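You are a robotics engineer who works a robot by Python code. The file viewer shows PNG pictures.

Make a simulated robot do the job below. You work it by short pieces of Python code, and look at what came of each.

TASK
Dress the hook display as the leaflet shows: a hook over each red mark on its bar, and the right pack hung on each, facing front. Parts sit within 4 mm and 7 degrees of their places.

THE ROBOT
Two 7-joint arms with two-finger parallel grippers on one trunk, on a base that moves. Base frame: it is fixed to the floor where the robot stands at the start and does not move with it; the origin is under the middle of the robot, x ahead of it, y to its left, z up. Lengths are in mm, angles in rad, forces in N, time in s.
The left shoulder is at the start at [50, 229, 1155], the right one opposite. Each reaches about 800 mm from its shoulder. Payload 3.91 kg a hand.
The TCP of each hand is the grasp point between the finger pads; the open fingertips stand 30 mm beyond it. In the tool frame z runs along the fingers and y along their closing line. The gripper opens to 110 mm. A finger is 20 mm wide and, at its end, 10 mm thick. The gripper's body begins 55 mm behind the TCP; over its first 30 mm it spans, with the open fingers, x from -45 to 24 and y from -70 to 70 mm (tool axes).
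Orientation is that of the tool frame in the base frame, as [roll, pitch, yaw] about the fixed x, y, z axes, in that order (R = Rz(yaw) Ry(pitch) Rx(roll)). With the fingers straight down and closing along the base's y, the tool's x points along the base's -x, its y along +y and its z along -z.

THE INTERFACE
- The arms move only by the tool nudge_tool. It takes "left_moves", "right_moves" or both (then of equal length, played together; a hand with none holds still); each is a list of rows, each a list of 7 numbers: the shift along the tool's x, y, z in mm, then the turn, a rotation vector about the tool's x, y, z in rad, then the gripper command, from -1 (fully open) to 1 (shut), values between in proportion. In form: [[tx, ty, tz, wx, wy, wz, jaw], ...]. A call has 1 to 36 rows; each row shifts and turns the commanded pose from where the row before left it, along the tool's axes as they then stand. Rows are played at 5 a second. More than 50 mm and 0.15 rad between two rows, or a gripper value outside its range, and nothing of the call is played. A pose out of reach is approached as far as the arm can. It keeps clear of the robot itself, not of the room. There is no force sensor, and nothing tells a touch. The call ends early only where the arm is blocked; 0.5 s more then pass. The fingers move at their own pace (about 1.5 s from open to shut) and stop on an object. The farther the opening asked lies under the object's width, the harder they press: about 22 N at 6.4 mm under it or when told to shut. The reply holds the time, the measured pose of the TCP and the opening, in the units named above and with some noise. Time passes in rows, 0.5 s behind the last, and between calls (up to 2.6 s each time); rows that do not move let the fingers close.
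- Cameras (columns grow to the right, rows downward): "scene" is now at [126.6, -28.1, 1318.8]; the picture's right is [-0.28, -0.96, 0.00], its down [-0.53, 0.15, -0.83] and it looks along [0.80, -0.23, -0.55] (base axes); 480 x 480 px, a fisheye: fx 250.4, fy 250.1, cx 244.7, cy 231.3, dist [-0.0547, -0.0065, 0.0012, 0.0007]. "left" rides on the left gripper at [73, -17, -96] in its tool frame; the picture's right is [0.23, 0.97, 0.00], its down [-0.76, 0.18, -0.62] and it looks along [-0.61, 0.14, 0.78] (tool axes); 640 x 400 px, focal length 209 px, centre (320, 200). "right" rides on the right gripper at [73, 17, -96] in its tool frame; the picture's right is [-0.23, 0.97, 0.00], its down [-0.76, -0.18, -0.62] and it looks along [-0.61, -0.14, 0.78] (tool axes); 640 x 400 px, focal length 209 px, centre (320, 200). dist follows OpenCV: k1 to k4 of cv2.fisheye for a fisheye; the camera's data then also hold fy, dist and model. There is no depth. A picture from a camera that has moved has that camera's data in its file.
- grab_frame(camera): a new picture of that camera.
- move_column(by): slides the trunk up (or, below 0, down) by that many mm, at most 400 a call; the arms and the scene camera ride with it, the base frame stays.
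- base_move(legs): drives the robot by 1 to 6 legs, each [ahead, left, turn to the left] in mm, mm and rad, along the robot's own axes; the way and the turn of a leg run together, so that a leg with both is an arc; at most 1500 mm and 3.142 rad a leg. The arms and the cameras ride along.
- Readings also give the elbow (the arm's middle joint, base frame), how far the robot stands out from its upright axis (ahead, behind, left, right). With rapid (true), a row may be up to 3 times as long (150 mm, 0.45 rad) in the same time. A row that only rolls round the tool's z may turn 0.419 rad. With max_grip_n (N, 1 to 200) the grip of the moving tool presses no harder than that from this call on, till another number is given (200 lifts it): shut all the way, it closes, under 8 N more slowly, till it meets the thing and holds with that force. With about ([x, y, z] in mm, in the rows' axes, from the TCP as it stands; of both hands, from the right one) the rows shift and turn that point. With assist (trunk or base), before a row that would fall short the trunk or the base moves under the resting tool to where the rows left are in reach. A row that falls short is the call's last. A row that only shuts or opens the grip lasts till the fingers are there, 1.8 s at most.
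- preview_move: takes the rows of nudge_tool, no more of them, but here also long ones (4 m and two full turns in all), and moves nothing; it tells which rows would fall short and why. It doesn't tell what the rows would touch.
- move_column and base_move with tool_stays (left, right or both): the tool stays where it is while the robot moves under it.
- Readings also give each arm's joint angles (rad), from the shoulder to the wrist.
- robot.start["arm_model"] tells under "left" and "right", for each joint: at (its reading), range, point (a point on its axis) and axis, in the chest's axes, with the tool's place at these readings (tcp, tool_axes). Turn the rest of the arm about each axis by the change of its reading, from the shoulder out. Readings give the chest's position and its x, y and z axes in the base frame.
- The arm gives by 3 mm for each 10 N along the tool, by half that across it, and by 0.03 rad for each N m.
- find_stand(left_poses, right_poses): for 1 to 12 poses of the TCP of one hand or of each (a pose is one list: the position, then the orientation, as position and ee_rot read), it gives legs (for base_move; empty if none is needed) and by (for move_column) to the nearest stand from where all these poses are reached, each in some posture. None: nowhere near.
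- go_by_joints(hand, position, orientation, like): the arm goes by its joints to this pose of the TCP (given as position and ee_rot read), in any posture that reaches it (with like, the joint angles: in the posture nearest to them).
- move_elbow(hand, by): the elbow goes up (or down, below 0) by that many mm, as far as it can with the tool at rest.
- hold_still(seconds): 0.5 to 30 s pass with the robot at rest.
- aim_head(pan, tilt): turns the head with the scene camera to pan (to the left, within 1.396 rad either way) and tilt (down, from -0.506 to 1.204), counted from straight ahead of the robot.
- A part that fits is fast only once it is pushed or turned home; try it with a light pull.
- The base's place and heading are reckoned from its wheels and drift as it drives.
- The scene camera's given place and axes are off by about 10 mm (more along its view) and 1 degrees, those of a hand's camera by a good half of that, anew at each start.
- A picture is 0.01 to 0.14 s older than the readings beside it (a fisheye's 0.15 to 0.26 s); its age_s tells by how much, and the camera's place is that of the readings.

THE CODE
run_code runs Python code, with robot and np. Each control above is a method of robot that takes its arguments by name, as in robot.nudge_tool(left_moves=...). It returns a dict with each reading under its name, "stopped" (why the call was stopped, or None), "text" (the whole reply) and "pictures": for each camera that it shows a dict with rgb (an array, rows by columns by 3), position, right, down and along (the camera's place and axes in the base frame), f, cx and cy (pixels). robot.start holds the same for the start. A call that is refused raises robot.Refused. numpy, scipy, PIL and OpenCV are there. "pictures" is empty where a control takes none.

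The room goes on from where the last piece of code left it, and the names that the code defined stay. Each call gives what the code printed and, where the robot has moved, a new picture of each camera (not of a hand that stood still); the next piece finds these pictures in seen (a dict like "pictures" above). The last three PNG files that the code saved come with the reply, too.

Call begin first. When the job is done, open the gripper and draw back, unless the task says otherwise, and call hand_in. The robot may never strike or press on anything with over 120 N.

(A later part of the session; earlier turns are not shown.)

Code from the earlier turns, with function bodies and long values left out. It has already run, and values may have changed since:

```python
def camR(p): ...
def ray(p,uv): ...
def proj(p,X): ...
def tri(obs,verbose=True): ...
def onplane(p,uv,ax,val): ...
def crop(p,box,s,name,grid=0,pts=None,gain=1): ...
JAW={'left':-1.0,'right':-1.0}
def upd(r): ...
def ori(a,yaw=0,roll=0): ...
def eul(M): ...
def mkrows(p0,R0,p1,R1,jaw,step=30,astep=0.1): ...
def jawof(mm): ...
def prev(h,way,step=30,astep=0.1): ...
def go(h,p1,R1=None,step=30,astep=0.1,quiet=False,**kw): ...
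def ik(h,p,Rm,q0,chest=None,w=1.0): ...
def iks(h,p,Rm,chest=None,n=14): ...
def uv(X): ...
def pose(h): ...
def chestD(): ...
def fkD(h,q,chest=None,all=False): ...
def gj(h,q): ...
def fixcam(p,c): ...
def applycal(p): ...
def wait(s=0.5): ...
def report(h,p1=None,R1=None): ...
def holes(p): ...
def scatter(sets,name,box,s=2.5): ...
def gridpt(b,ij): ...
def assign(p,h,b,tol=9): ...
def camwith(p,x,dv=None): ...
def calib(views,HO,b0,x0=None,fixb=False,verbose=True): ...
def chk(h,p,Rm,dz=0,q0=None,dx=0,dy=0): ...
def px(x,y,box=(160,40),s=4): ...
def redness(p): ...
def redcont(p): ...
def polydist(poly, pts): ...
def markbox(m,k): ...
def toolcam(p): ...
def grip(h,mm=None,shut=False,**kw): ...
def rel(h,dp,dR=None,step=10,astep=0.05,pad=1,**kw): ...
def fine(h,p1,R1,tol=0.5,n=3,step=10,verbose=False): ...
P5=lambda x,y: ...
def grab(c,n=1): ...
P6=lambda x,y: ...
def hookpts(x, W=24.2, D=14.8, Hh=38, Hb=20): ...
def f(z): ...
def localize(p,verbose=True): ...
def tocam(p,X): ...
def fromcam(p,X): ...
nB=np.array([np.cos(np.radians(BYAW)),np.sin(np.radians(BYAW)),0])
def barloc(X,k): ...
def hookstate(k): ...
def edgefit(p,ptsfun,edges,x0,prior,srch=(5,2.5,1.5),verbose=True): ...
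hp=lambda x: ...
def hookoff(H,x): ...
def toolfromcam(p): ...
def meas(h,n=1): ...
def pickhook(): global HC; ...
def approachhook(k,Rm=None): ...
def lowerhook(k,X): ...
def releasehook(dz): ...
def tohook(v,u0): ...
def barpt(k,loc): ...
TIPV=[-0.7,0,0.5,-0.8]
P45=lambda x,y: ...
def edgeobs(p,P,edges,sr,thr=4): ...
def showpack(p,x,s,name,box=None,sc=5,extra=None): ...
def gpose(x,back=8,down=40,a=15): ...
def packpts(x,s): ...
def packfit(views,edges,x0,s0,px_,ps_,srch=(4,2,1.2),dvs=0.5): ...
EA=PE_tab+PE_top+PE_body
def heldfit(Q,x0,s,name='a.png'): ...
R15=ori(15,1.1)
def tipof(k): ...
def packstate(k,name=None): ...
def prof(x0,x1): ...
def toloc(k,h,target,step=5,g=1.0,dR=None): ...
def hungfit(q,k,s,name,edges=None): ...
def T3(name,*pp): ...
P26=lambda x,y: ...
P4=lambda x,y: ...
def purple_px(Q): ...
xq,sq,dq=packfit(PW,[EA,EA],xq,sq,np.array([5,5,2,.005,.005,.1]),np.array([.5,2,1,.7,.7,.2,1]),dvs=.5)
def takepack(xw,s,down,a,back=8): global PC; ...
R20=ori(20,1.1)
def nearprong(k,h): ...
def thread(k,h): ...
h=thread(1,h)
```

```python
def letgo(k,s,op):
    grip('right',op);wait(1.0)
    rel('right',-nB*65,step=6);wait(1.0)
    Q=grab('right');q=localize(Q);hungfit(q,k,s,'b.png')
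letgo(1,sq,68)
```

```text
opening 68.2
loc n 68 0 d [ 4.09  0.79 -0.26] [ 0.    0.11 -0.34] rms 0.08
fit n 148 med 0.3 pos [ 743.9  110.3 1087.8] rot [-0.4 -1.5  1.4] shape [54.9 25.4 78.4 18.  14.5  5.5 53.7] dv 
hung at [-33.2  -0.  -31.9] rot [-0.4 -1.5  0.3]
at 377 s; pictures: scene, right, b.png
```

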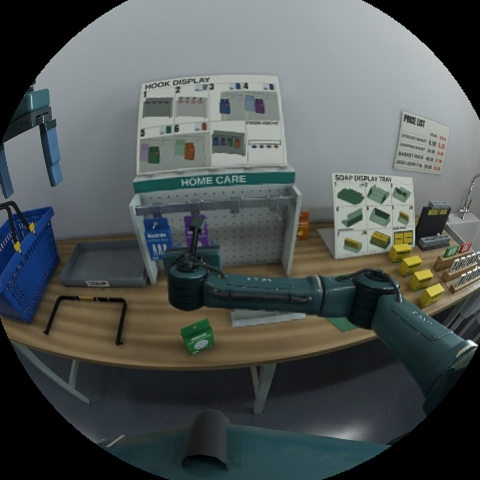

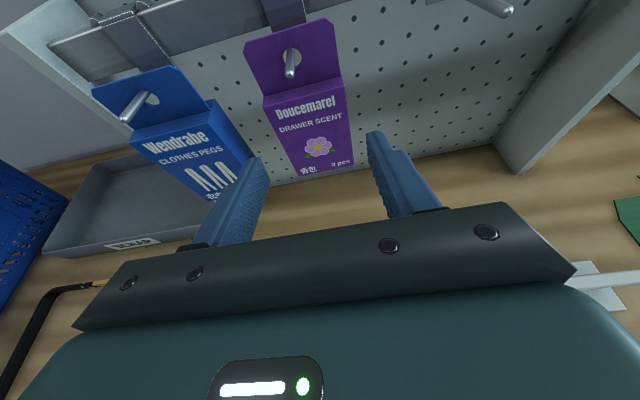

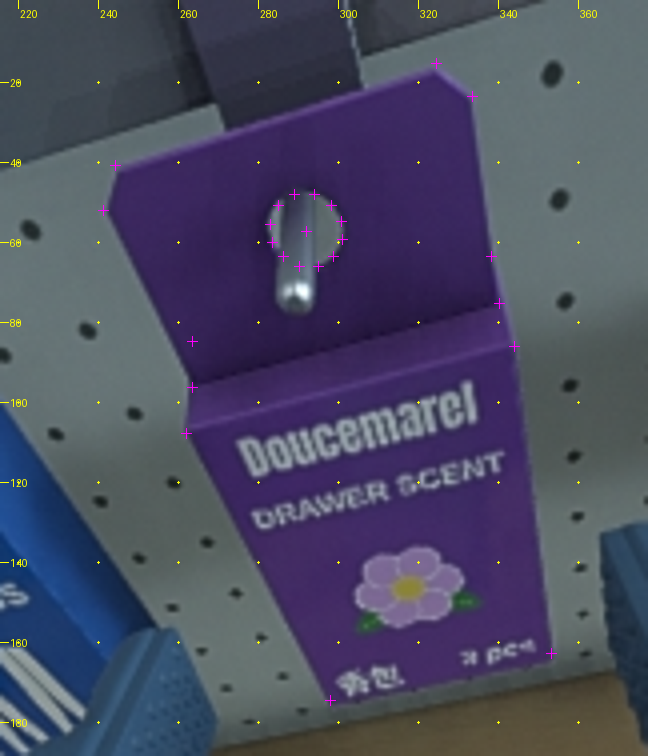

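```python
r=upd(robot.base_move(legs=[[-70,0,0]]));print(chestD()[0]);report('right')
JAW['right']=jawof(90)
xg=np.r_[535,119,944,0,0,np.radians(25.6)]
G,RG,n=gpose(xg,8,33,20);chk('right',G,RG);chk('right',G-RG[:,2]*60,RG)
go('right',[500,100,1060],ori(30,15),step=20)
go('right',G-n*85+[0,0,85],ori(25,25),step=15);wait();GW=[grab('right')]
showpack(GW[0],xg,np.array([69,23,76,18,14.3,5.4,68]),'a.png')
```

```text
[  28.033   57.091 1235.4  ]
right p=[ 597.3  112.5 1055.1] open=68.2 q=[ 1.14  0.13 -1.45  1.61 -0.06 -1.46 -1.69] elbow=[ 366. -187. 1107.] t=378.5
[527.785 115.543 911.   ] [ 0.73  0.32 -1.43  1.67 -0.42 -0.9  -1.76] err 0.0 margin 0.72 elbow [ 283. -248. 1012.]
[476.939  91.182 931.521] [ 0.64  0.43 -1.42  1.92 -0.44 -1.02 -1.82] err 0.0 margin 0.60 elbow [ 258. -281. 1005.]
right p=[ 499.4  101.7 1059.9] open=89.8 q=[ 1.12  0.29 -1.42  2.03  0.16 -1.54 -1.81] elbow=[ 354. -237. 1105.] t=380.1 err=[-0.6  1.7 -0.1] rot=[ 0.01  0.13 -0.04]
right p=[451.   76.5 997.3] open=89.8 q=[ 0.98  0.49 -1.61  2.18 -0.14 -1.31 -1.75] elbow=[ 316. -293. 1077.] t=381.8 err=[-0.1 -2.3  1.3] rot=[-0.18  0.07  0.25]
at 382 s; pictures: scene, right, left, a.png
```

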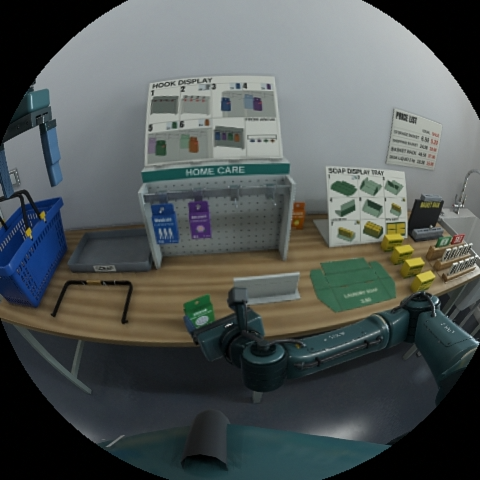

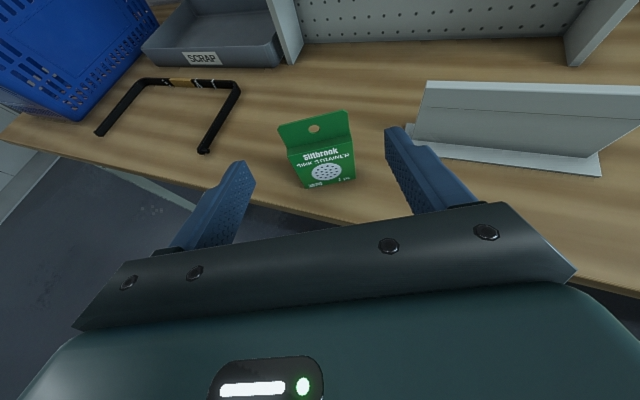

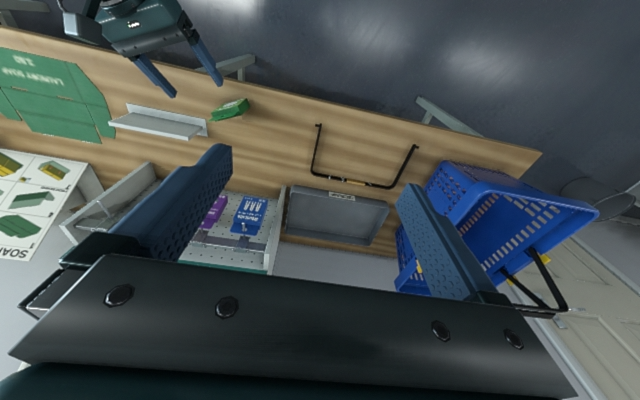

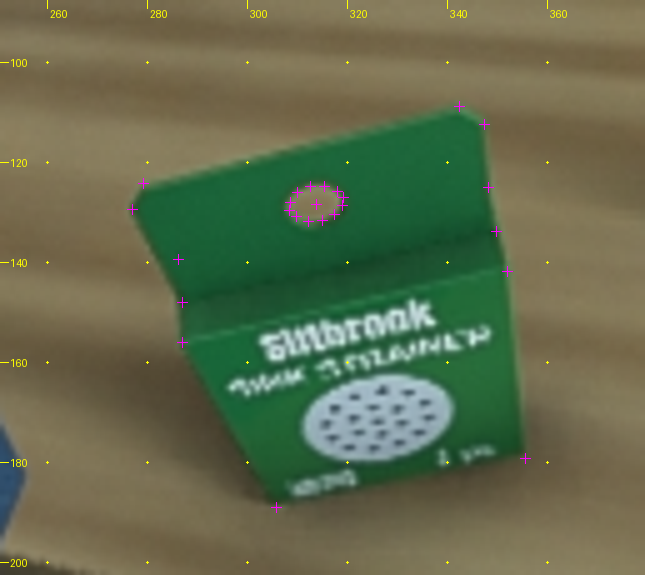

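```python
SG=np.array([69.5,23,76,18,14.3,5.4,68.3])
fine('right',G-RG[:,2]*58,RG,n=1,tol=1);GW.append(grab('right'))
xq,sg,dq=packfit(GW,[EA,EA],xg,SG,np.array([5,5,3,.005,.005,.1]),np.array([1.5,2,2,.5,.5,.2,1.5]),dvs=.5)
showpack(GW[-1],np.r_[xq[:3]+dq[-1],xq[3:]],sg,'a.png')
```

```text
right at [478.4  92.7 930.1] err [-0.2  0.7 -0.7] rot [ 0.06 -0.03  0.02] q [ 0.87  0.44 -1.66  1.92 -0.41 -1.11 -1.6 ] t 384.3
fit n 267 med 0.3 pos [535.5 120.  943. ] rot [ 0.1 -0.  26.6] shape [69.9 21.2 74.1 18.3 13.9  5.6 68.5] dv [ 0.1 -0.1  0.1 -0.1  0.1 -0.1]
at 384 s; pictures: scene, right, a.png
```

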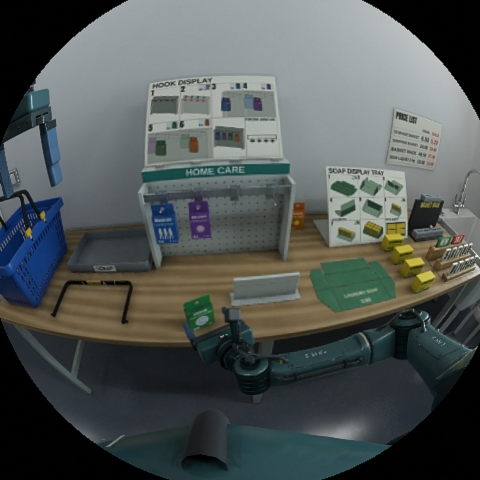

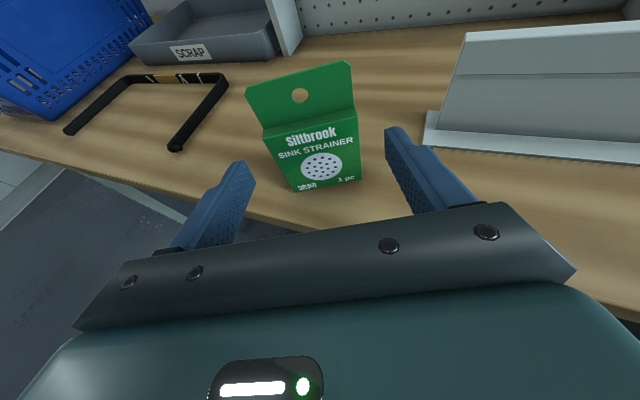

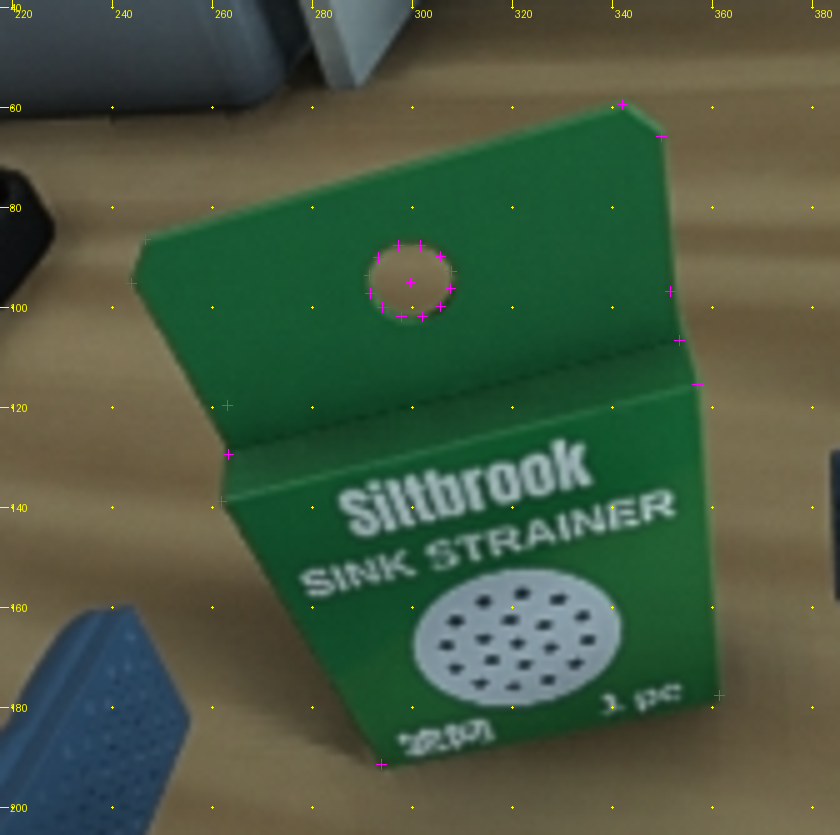

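```python
ok=takepack(np.r_[xq[:3]+dq[-1],0,0,xq[5]],sg,35,20)
if ok: rel('right',[0,0,110],step=15);report('right')
```

```text
fit n 174 med 0.29 pos [533.2 119.  943.3] rot [-0.5  0.4 25.7] shape [69.9 21.2 74.1 18.3 13.9  5.6 68.5] dv 
hole in tool [35.  -0.  -5.7] rel [ 6.   2.9 34.8]
opening 68.8
fit n 166 med 0.36 pos [533.  118.2 943.6] rot [-0.6  0.8 25.4] shape [69.9 21.2 74.1 18.3 13.9  5.6 68.5] dv 
hole in tool [34.5  1.3 -5.7] rel [ 6.4  1.6 34.3]
right p=[ 526.   115.1 1038. ] open=68.7 q=[ 1.11  0.37 -1.54  1.94 -0.05 -1.16 -1.76] elbow=[ 347. -260. 1103.] t=392.4
at 392 s; pictures: scene, right, b.png, a.png
```

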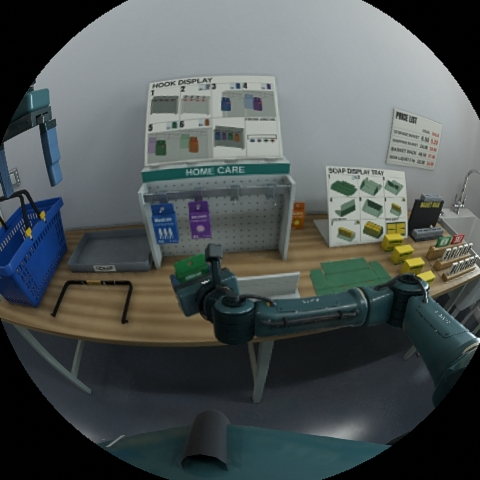

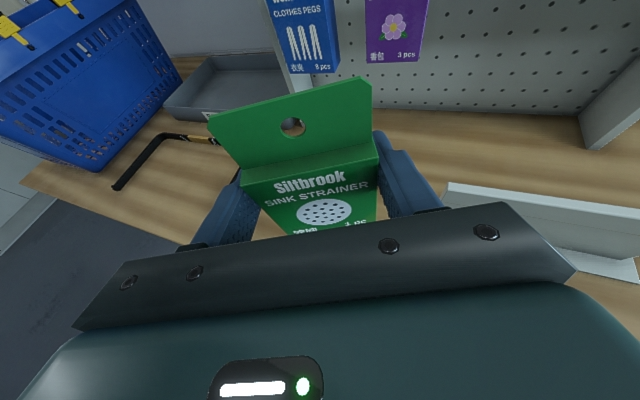

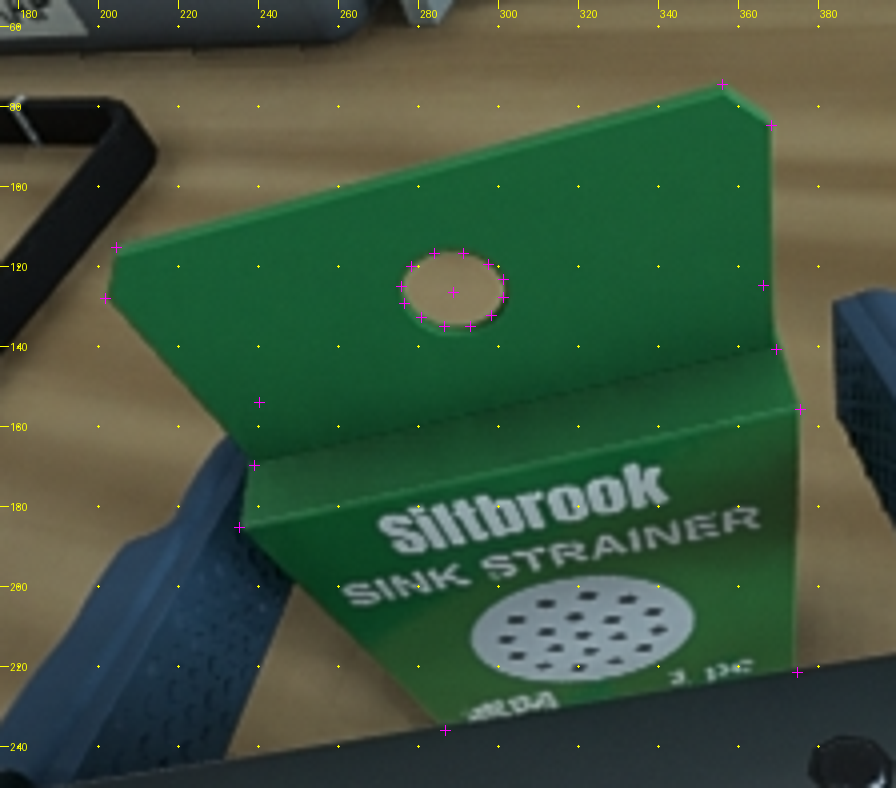

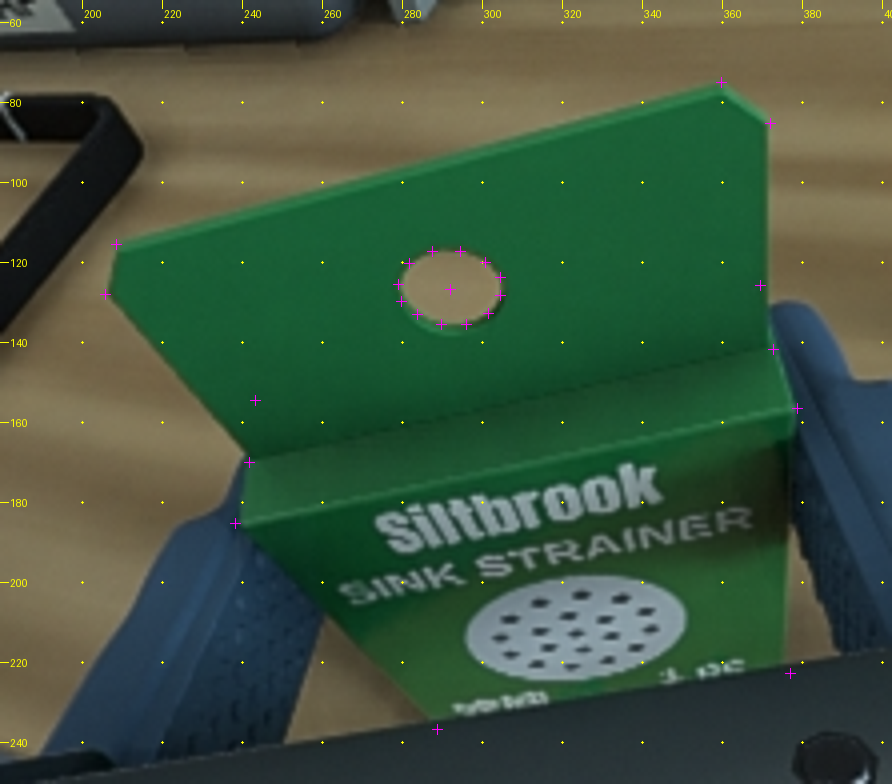

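```python
go('right',[560,60,1062],R20,step=15)
go('right',[650,10.6,1060],ori(20,1.8),step=20);wait()
Q,q,h=packstate(2,'b.png')
h=nearprong(2,h)
```

```text
right p=[ 560.5   62.2 1062.3] open=68.7 q=[ 1.11  0.3  -1.44  1.88 -0.07 -1.55 -1.69] elbow=[ 353. -243. 1103.] t=393.8 err=[0.5 2.2 0.3] rot=[ 0.54 -0.07 -0.03]
right p=[ 651.2    7.1 1060.7] open=68.7 q=[ 1.16  0.41 -1.39  1.66  0.01 -1.23 -1.74] elbow=[ 350. -271. 1120.] t=395.4 err=[ 1.2 -3.5  0.7] rot=[-0.07 -0.02 -0.29]
loc n 41 0 d [ 4.18 -0.4  -0.1 ] [-0.01  0.01 -0.33] rms 0.29
hole [-118.06   -1.44  -24.85] yaw -0.2 pitch 0.9 roll -0.5 TCP [ 650.4    8.7 1060.7] q [ 1.16  0.41 -1.39  1.66  0.01 -1.23 -1.74]
loc n 36 0 d [ 4.55 -0.12  0.33] [ 0.02  0.05 -0.31] rms 0.06
hole [-84.76   1.2  -25.6 ] yaw -0.1 pitch 0.9 roll -0.5 TCP [ 683.3   11.6 1059.6] q [ 1.18  0.35 -1.38  1.5   0.03 -1.13 -1.76]
loc n 36 0 d [ 2.96 -0.23  0.08] [ 0.02 -0.03 -0.28] rms 0.05
hole [-72.33   0.78 -25.27] yaw -0.1 pitch 0.9 roll -0.5 TCP [ 697.2   11.5 1060.1] q [ 1.2   0.33 -1.38  1.44  0.04 -1.1  -1.78]
loc n 37 0 d [ 3.81 -0.33  0.15] [ 0.02  0.02 -0.38] rms 0.09
hole [-66.28   1.12 -25.46] yaw -0.2 pitch 0.9 roll -0.5 TCP [ 702.5   12.2 1059.8] q [ 1.2   0.32 -1.38  1.41  0.04 -1.08 -1.78]
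at 401 s; pictures: scene, right, b.png, a.png
```

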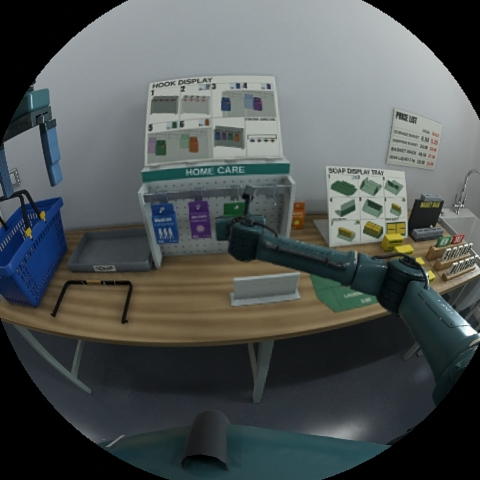

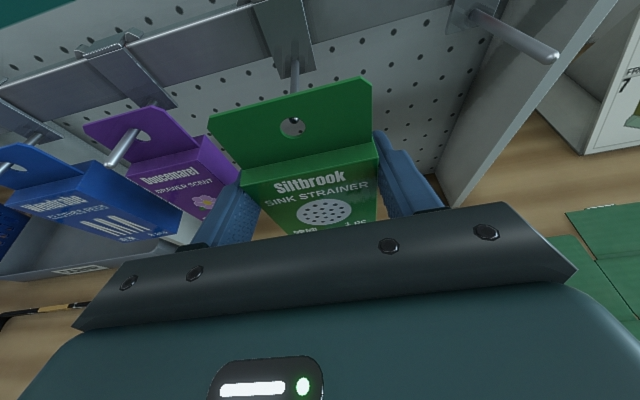

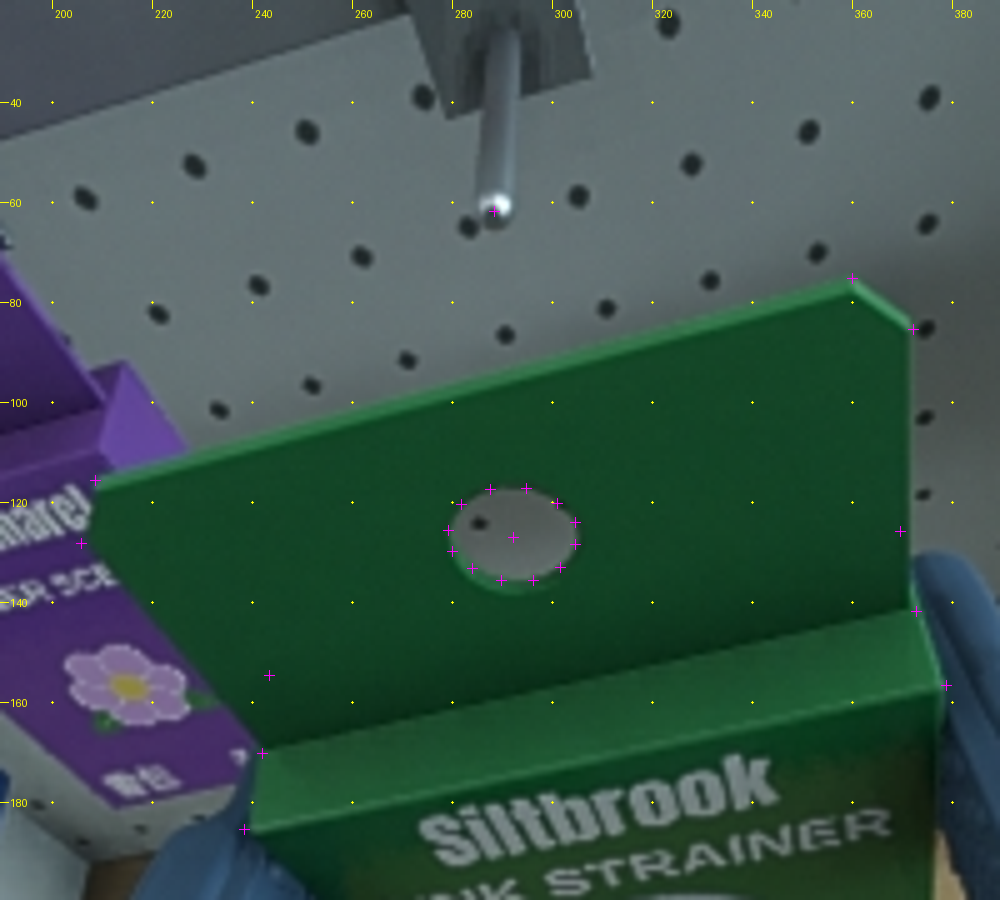

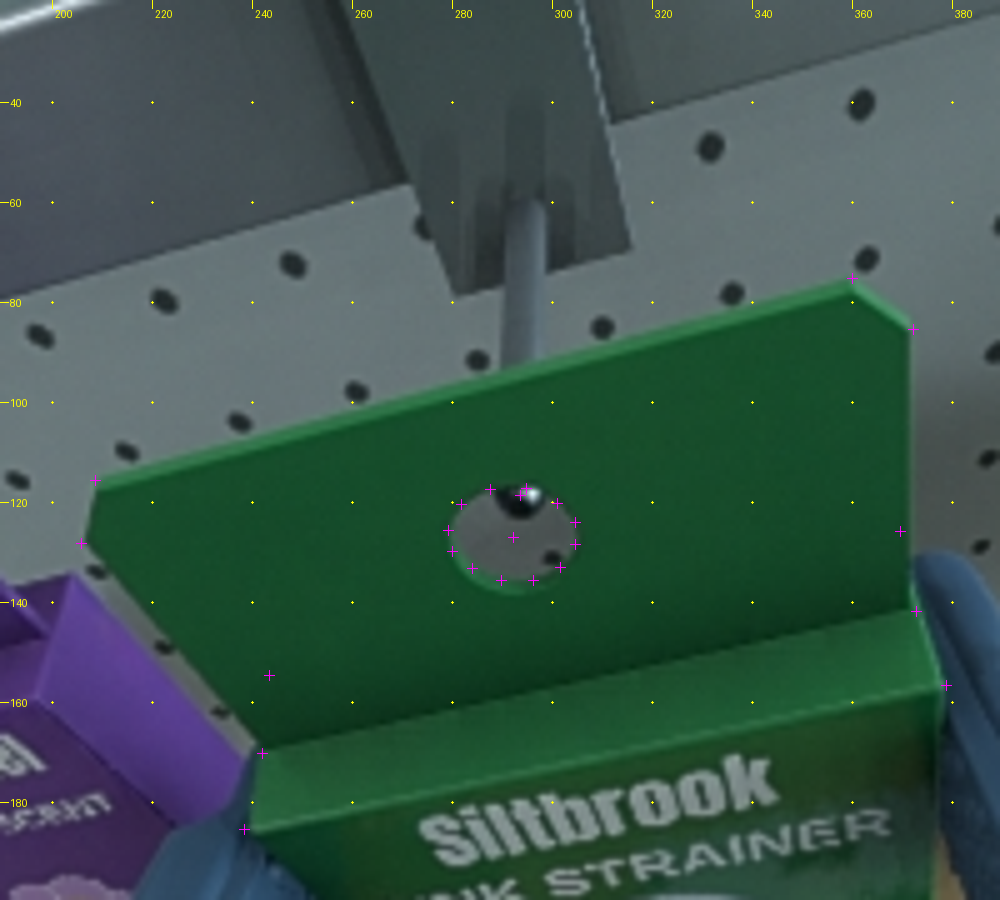

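```python
h=thread(2,h)
```

```text
loc n 34 0 d [4.8  1.1  0.04] [ 0.03 -0.04 -0.3 ] rms 0.1
hole [-56.63  -0.19 -25.32] yaw -0.1 pitch 0.9 roll -0.5 TCP [ 711.1    9.6 1060. ] q [ 1.21  0.31 -1.38  1.37  0.05 -1.05 -1.79]
loc n 25 0 d [ 4.77  0.14 -0.76] [ 0.01  0.14 -0.39] rms 0.1
hole [-34.47   0.49 -28.61] yaw -0.1 pitch 0.9 roll -0.5 TCP [ 733.5   11.8 1057.8] q [ 1.22  0.26 -1.38  1.24  0.06 -0.97 -1.8 ]
loc n 25 0 d [ 4.02  0.12 -0.13] [-0.06  0.05 -0.48] rms 0.25
hole [-31.46   1.24 -31.75] yaw -0.2 pitch 1.0 roll -0.6 TCP [ 737.1   12.8 1053.9] q [ 1.22  0.25 -1.38  1.22  0.06 -0.96 -1.8 ]
at 407 s; pictures: scene, right, b.png, a.png
```

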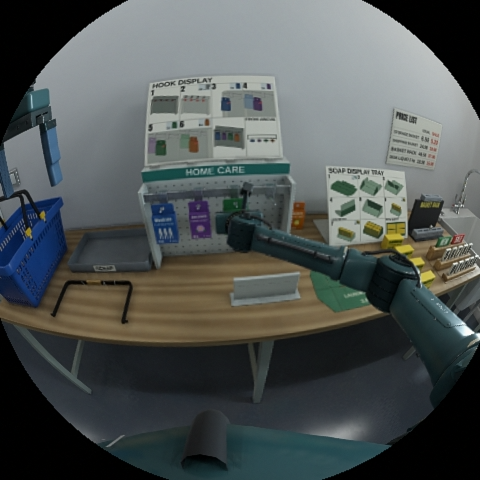

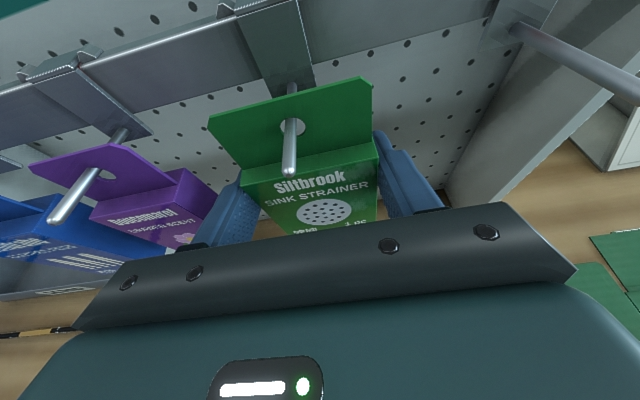

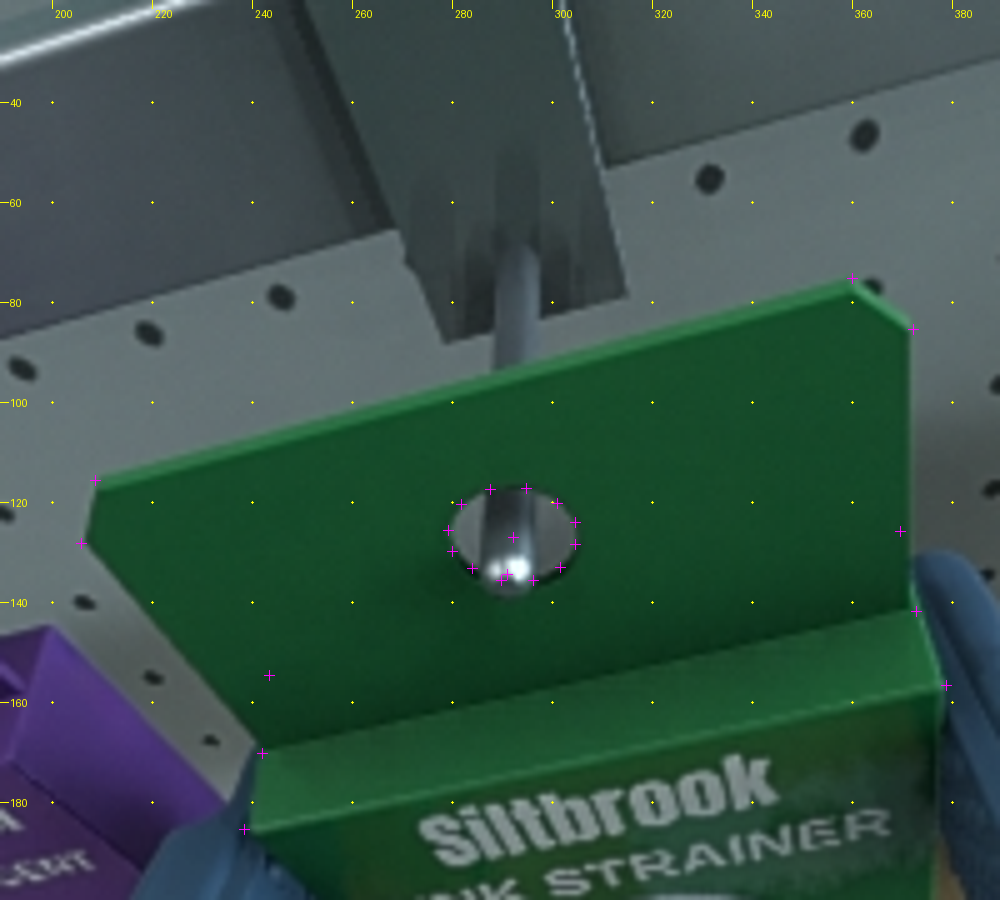

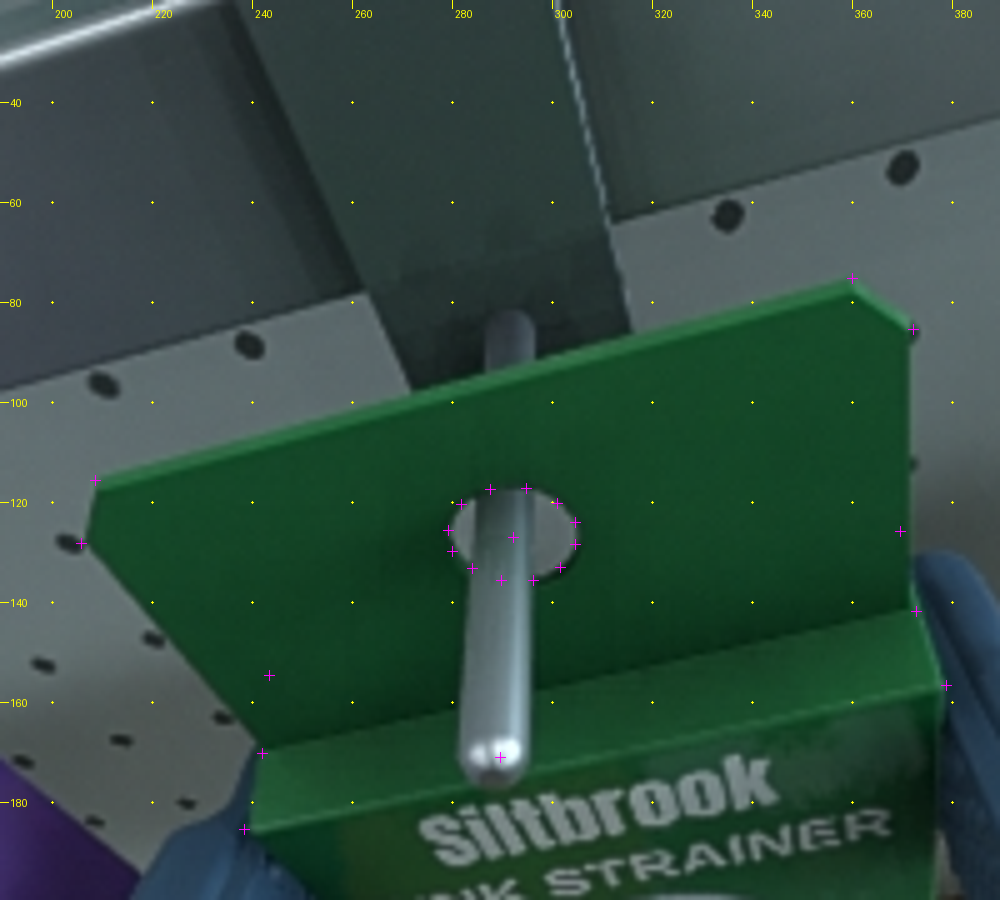

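```python
letgo(2,sg,81)
```

```text
opening 80.3
loc n 37 0 d [ 5.25  0.34 -0.53] [ 0.    0.18 -0.33] rms 0.15
fit n 175 med 0.35 pos [ 747.3   10.6 1087.4] rot [ 0.2 -0.8  1.6] shape [69.9 21.2 74.1 18.3 13.9  5.6 68.5] dv 
hung at [-31.8   0.7 -32.4] rot [ 0.2 -0.8  0.5]
at 413 s; pictures: scene, right, b.png
```

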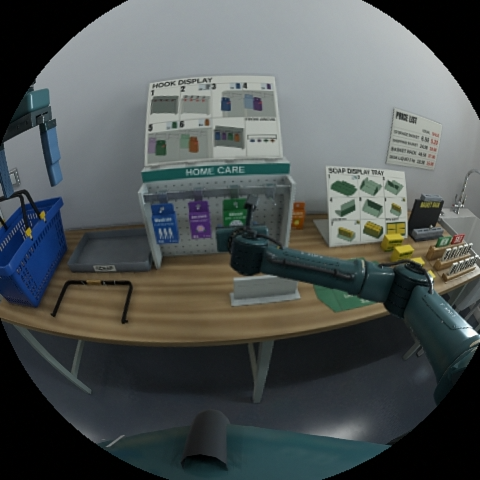

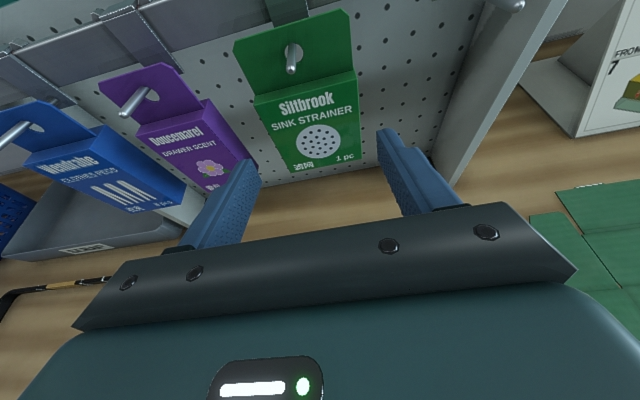

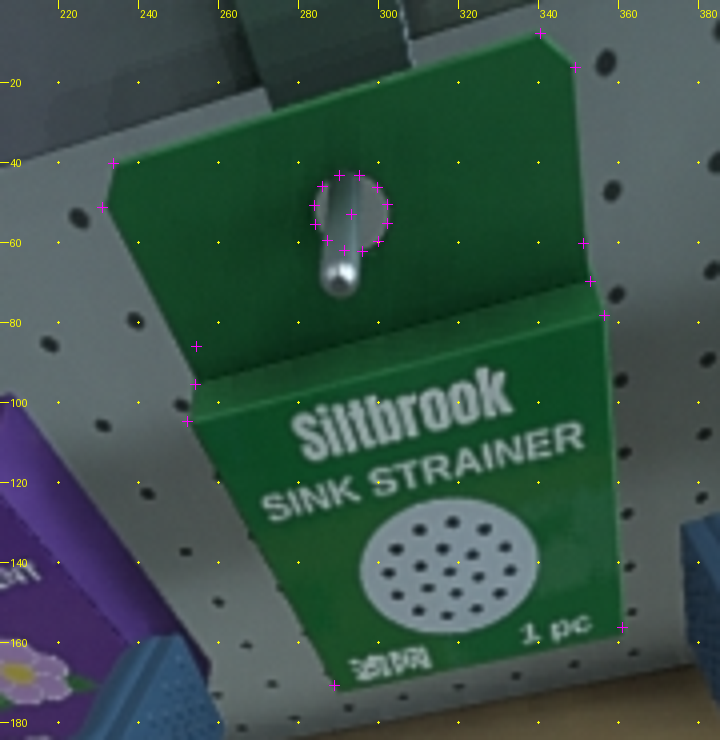

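```python
go('right',[600,10,1065],R20,step=15)
JAW['right']=jawof(78)
go('right',[555,-120,1060],ori(20,0),step=20)
r=upd(robot.base_move(legs=[[0,-125,0],[160,0,0]]));print(chestD()[0]);report('right')
xo=np.r_[960,-243,956,0,0,np.radians(-2)]
G,RG,n=gpose(xo,8,38,15)
for dz in (0,-50): chk('right',G,RG,dz)
wait();Q=grab('right');q=localize(Q)
showpack(Q,xo,np.array([56,28,88,18,14,5.4,55]),'a.png',sc=7)
```

```text
right p=[ 600.1    8.6 1062.9] open=80.3 q=[ 1.14  0.44 -1.42  1.85 -0.02 -1.39 -1.71] elbow=[ 345. -284. 1116.] t=414.0 err=[ 0.1 -1.4 -2.1] rot=[-0.28 -0.14 -0.3 ]
right p=[ 555.7 -119.5 1062.9] open=78.2 q=[ 1.06  0.9  -1.39  2.17 -0.01 -1.28 -1.68] elbow=[ 268. -402. 1138.] t=415.9 err=[0.7 0.5 2.9] rot=[-0.09  0.1   0.02]
[ 189.767  -65.583 1234.7  ]
right p=[ 716.7 -242.5 1062.7] open=78.2 q=[ 1.06  0.9  -1.39  2.17 -0.01 -1.28 -1.68] elbow=[ 429. -522. 1137.] t=419.1
[ 952.005 -242.721  918.   ] [ 1.    0.19 -1.21  0.61 -0.6  -0.43 -1.35] err 0.0 margin 0.58 elbow [ 504. -333. 1073.]
[ 952.005 -242.721  918.   ] [ 1.06  0.31 -1.28  0.84 -0.31 -0.55 -1.56] err 0.0 margin 0.71 elbow [ 509. -367. 1043.]
loc n 58 0 d [-0.67 -1.3   0.35] [-0.03  0.02 -0.34] rms 0.13
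at 420 s; pictures: scene, right, left, a.png
```

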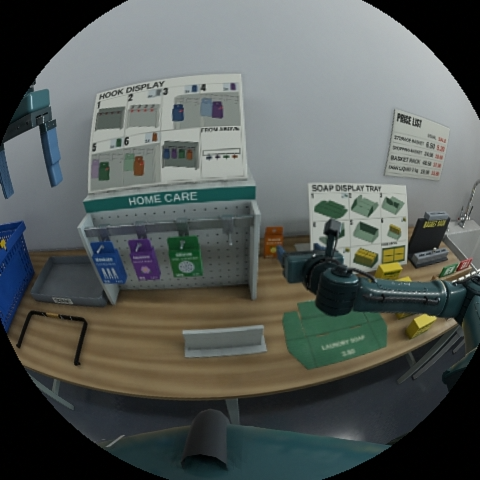

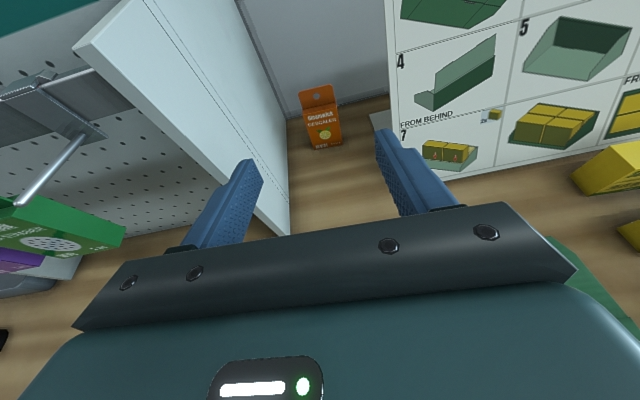

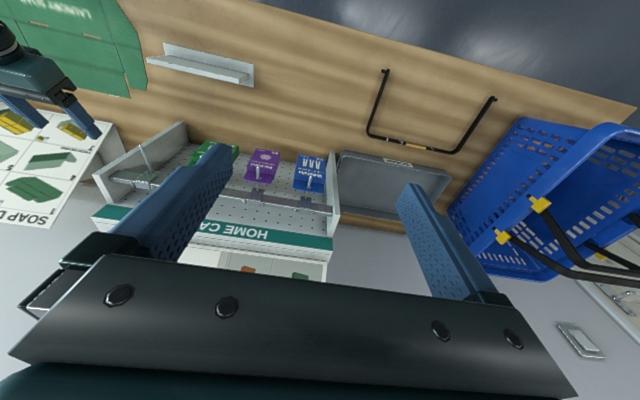

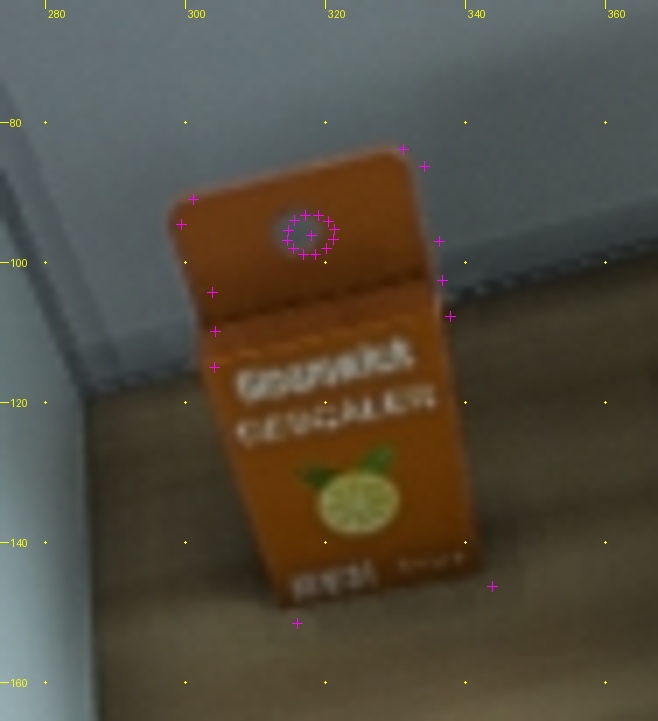

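```python
r=upd(robot.move_column(by=-50));report('right')
go('right',[800,-241,990],ori(18,-2),step=15);wait();OW=[grab('right')]
go('right',[860,-240,955],ori(15,-2),step=12);wait();OW.append(grab('right'))
SO=np.array([56,28,86,18,14,5.4,55])
xq,so,dq=packfit(OW,[EA,EA],xo+[2,2,0,0,0,0],SO,np.array([5,5,3,.005,.005,.1]),np.array([2,3,3,.5,.5,.2,2]),dvs=.5,srch=(5,2.5,1.2))
showpack(OW[-1],np.r_[xq[:3]+dq[-1],xq[3:]],so,'a.png')
```

```text
right p=[ 718.8 -242.7 1013.6] open=78.2 q=[ 1.06  0.9  -1.38  2.17 -0.01 -1.28 -1.68] elbow=[ 428. -520. 1090.] t=420.9
right p=[ 800.5 -241.5  989. ] open=78.2 q=[ 1.07  0.74 -1.38  1.82 -0.06 -1.1  -1.67] elbow=[ 457. -485. 1076.] t=422.6 err=[ 0.5 -0.5 -1. ] rot=[ 0.19  0.37 -0.13]
right p=[ 859.2 -238.8  954.6] open=78.2 q=[ 1.04  0.61 -1.38  1.5  -0.2  -0.91 -1.59] elbow=[ 476. -453. 1052.] t=424.6 err=[-0.8  1.2 -0.4] rot=[-0.07 -0.06  0.18]
fit n 229 med 0.25 pos [ 963.  -240.7  954.8] rot [ 0.  -0.1 -0.8] shape [57.4 28.3 81.  18.  13.6  5.6 55.5] dv [ 0.4  0.2  0.6 -0.4 -0.2 -0.6]
at 425 s; pictures: scene, right, left, a.png
```

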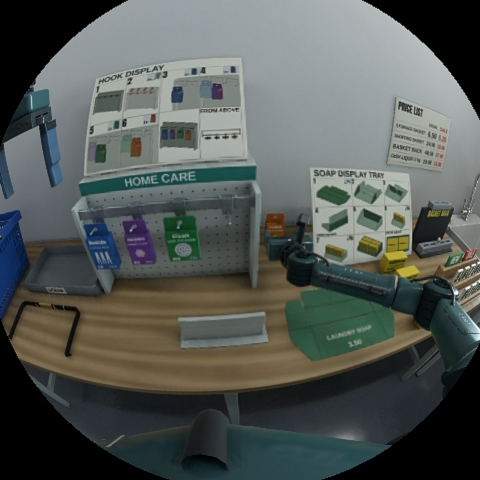

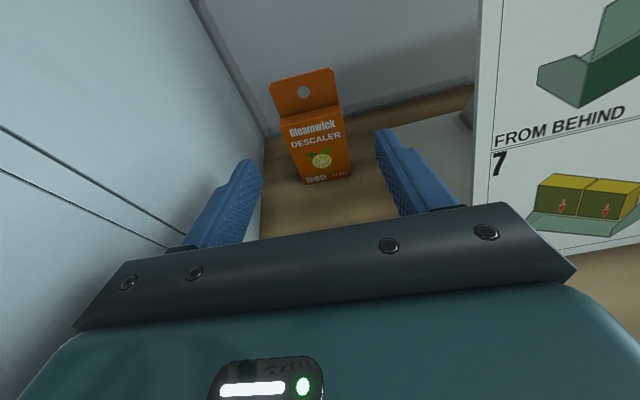

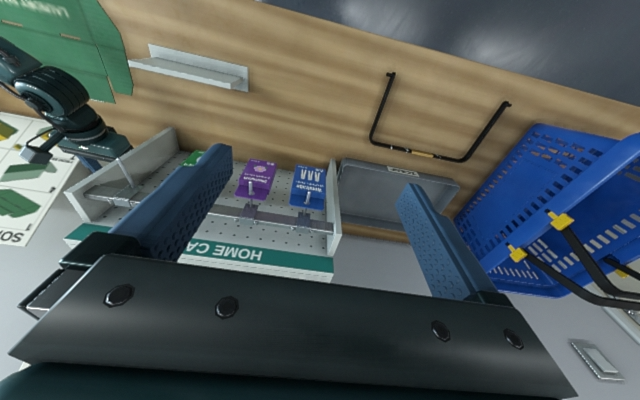

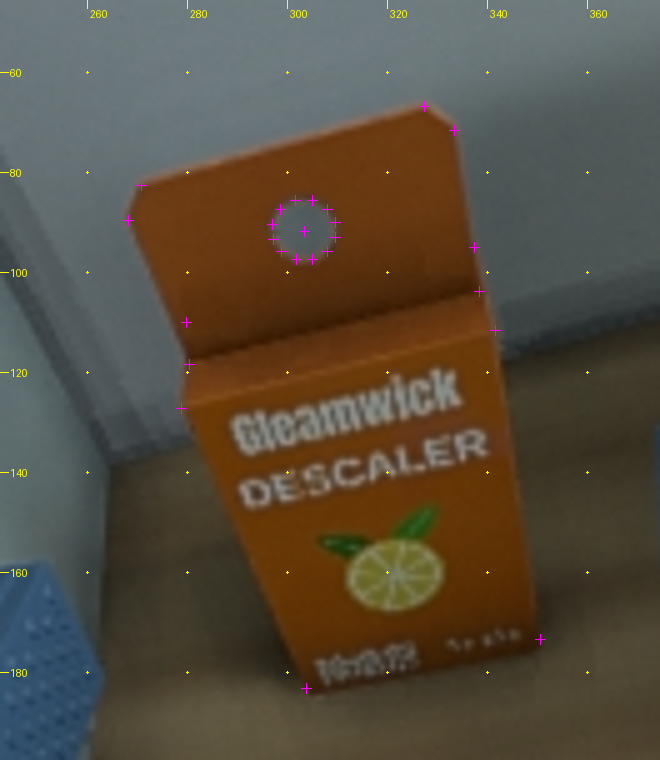

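```python
xw=np.r_[xq[:3]+dq[-1],0,0,xq[5]];G,RG,n=gpose(xw,8,37,15)
fine('right',G-RG[:,2]*55,RG,n=1,tol=1);OW.append(grab('right'))
xq,so,dq=packfit(OW,[EA]*3,xq,so,np.array([5,5,3,.005,.005,.1]),np.array([2,3,3,.5,.5,.2,2]),dvs=.5)
showpack(OW[-1],np.r_[xq[:3]+dq[-1],xq[3:]],so,'c.png',sc=4)
if np.linalg.norm(xq[:3]+dq[-1]-xw[:3])<4:
    ok=takepack(np.r_[xq[:3]+dq[-1],0,0,xq[5]],so,37,15);report('right')
```

```text
right at [ 902.1 -239.5  932.9] err [0.6 0.4 1.6] rot [ 0.01 -0.22  0.08] q [ 1.06  0.49 -1.38  1.23 -0.25 -0.74 -1.55] t 426.5
fit n 393 med 0.23 pos [ 963.5 -240.7  954.8] rot [ 0.1 -0.2 -0.8] shape [57.3 29.3 79.8 18.2 13.6  5.6 55.7] dv [ 0.3  0.2  0.5 -0.5 -0.1 -0.7  0.2 -0.1  0.3]
fit n 162 med 0.29 pos [ 964.9 -240.7  953.1] rot [ 0.  -0.5 -1.1] shape [57.3 29.3 79.8 18.2 13.5  5.6 55.7] dv 
hole in tool [37.3 -0.9 -1.7] rel [ 7.9  0.9 36.5]
opening 57.1
fit n 165 med 0.21 pos [ 965.1 -242.3  952.8] rot [-0.1 -0.1 -1. ] shape [57.3 29.3 79.8 18.2 13.6  5.6 55.7] dv 
hole in tool [38.3  1.7 -1.4] rel [ 8.5 -1.7 37.4]
right p=[ 955.6 -238.9  937.2] open=57.1 q=[ 1.13  0.33 -1.37  0.88 -0.23 -0.56 -1.56] elbow=[ 513. -374. 1060.] t=433.1
at 433 s; pictures: scene, right, c.png, b.png, a.png
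```

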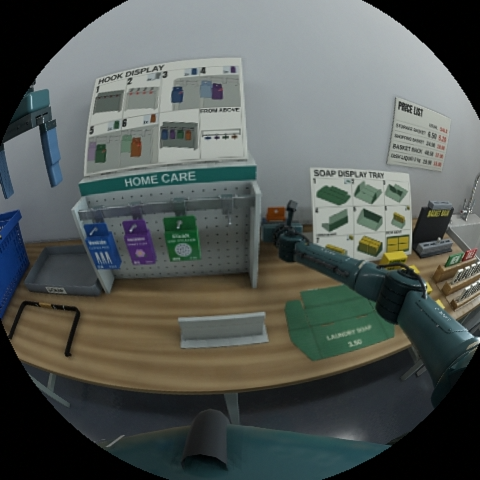

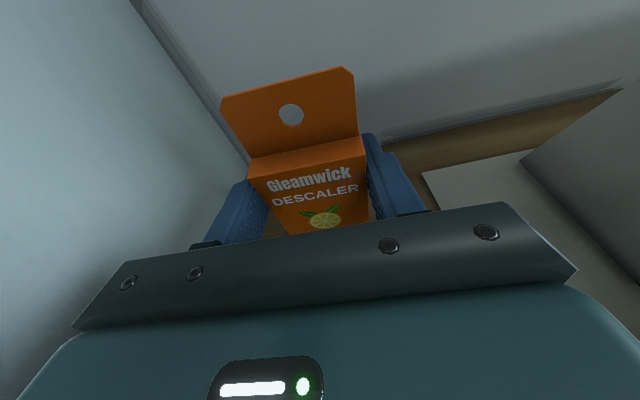

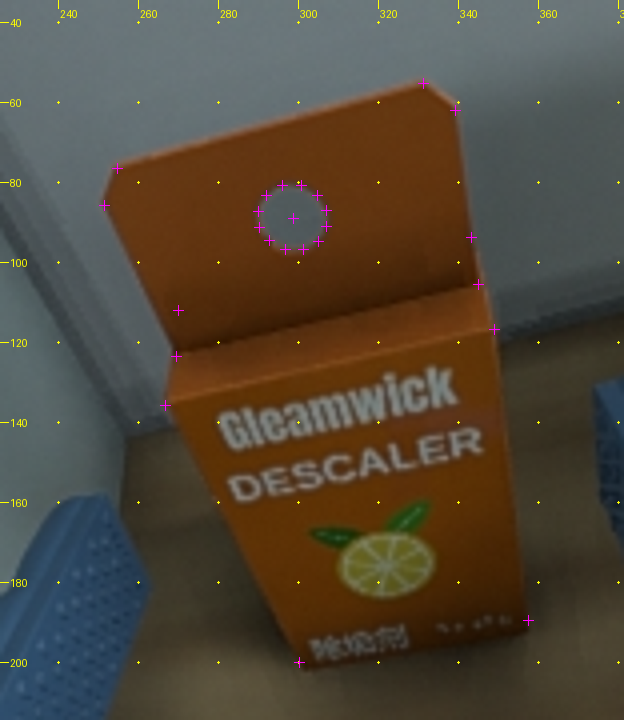

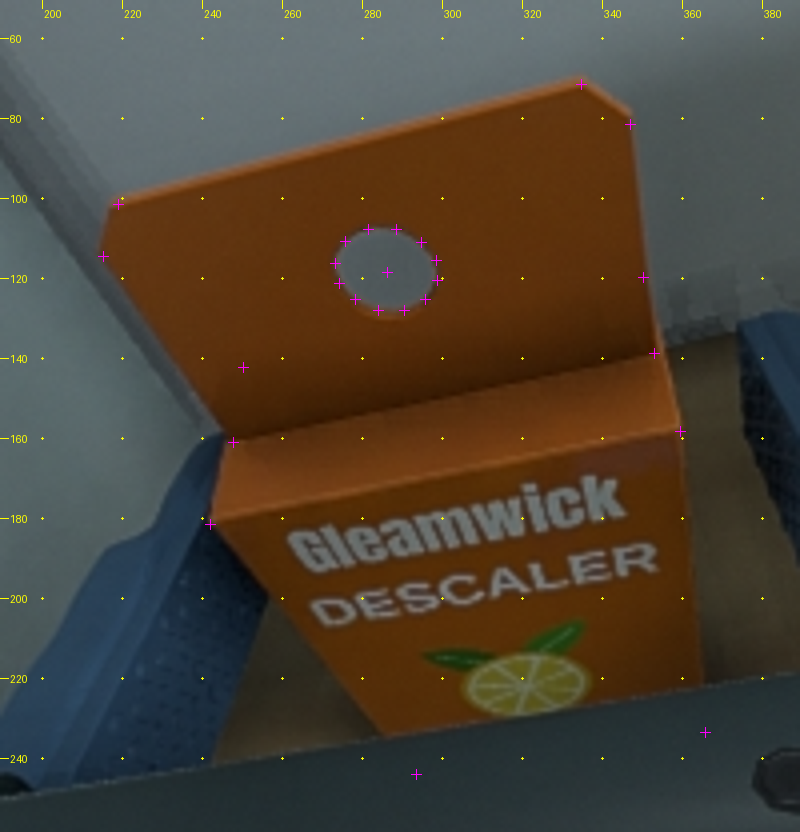

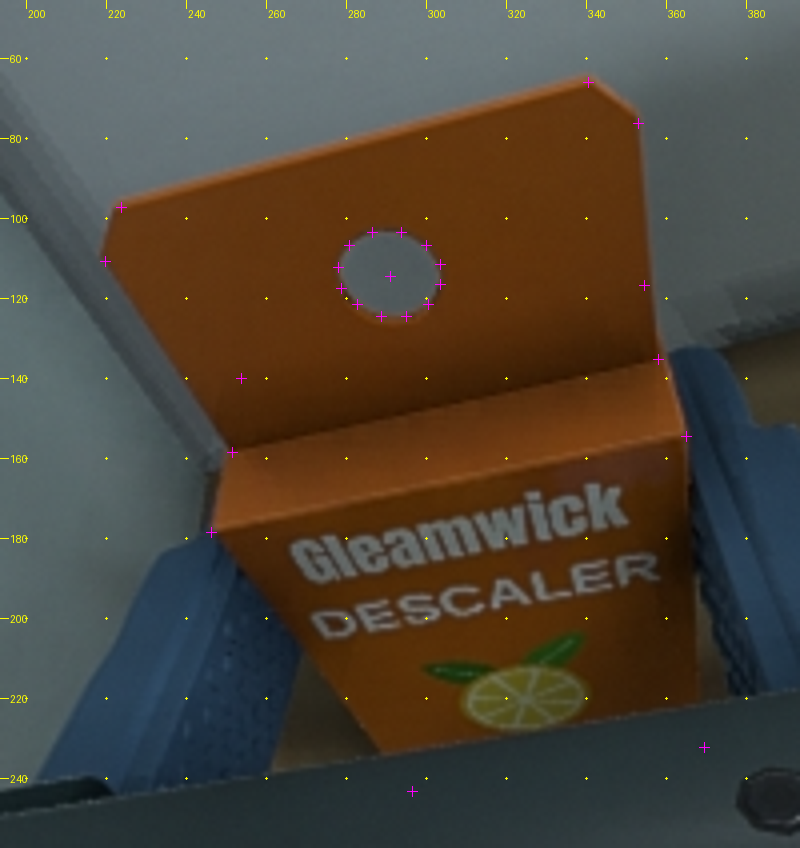

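```python
go('right',[770,-243,1040],R15,step=15)
r=upd(robot.base_move(legs=[[-120,0,0]]));print(chestD()[0]);report('right')
go('right',[648,-90,1057],R15,step=20);wait()
Q,q,h=packstate(3,'b.png')
```

```text
right p=[ 769.9 -244.3 1037.7] open=57.1 q=[ 1.14  0.85 -1.38  2.   -0.03 -1.14 -1.69] elbow=[ 446. -510. 1096.] t=436.4 err=[-0.1 -1.3 -2.3] rot=[-0.24 -0.06 -0.2 ]
[  69.559  -65.735 1184.2  ]
right p=[ 651.2 -243.8 1037.6] open=57.1 q=[ 1.14  0.84 -1.38  2.   -0.03 -1.14 -1.69] elbow=[ 328. -510. 1097.] t=437.9
right p=[ 645.7  -89.4 1056.2] open=57.1 q=[ 1.19  0.37 -1.4   1.83 -0.05 -1.44 -1.73] elbow=[ 399. -388. 1080.] t=440.1 err=[-2.3  0.6 -0.8] rot=[-0.26 -0.06  0.03]
loc n 17 0 d [ 1.43 -0.72 -0.42] [-0.02  0.02 -0.45] rms 0.03
hole [-123.68    1.85  -26.23] yaw -0.4 pitch 0.0 roll -0.1 TCP [ 647.3  -87.8 1056.6] q [ 1.19  0.37 -1.4   1.83 -0.05 -1.44 -1.73]
at 441 s; pictures: scene, right, left, b.png
```

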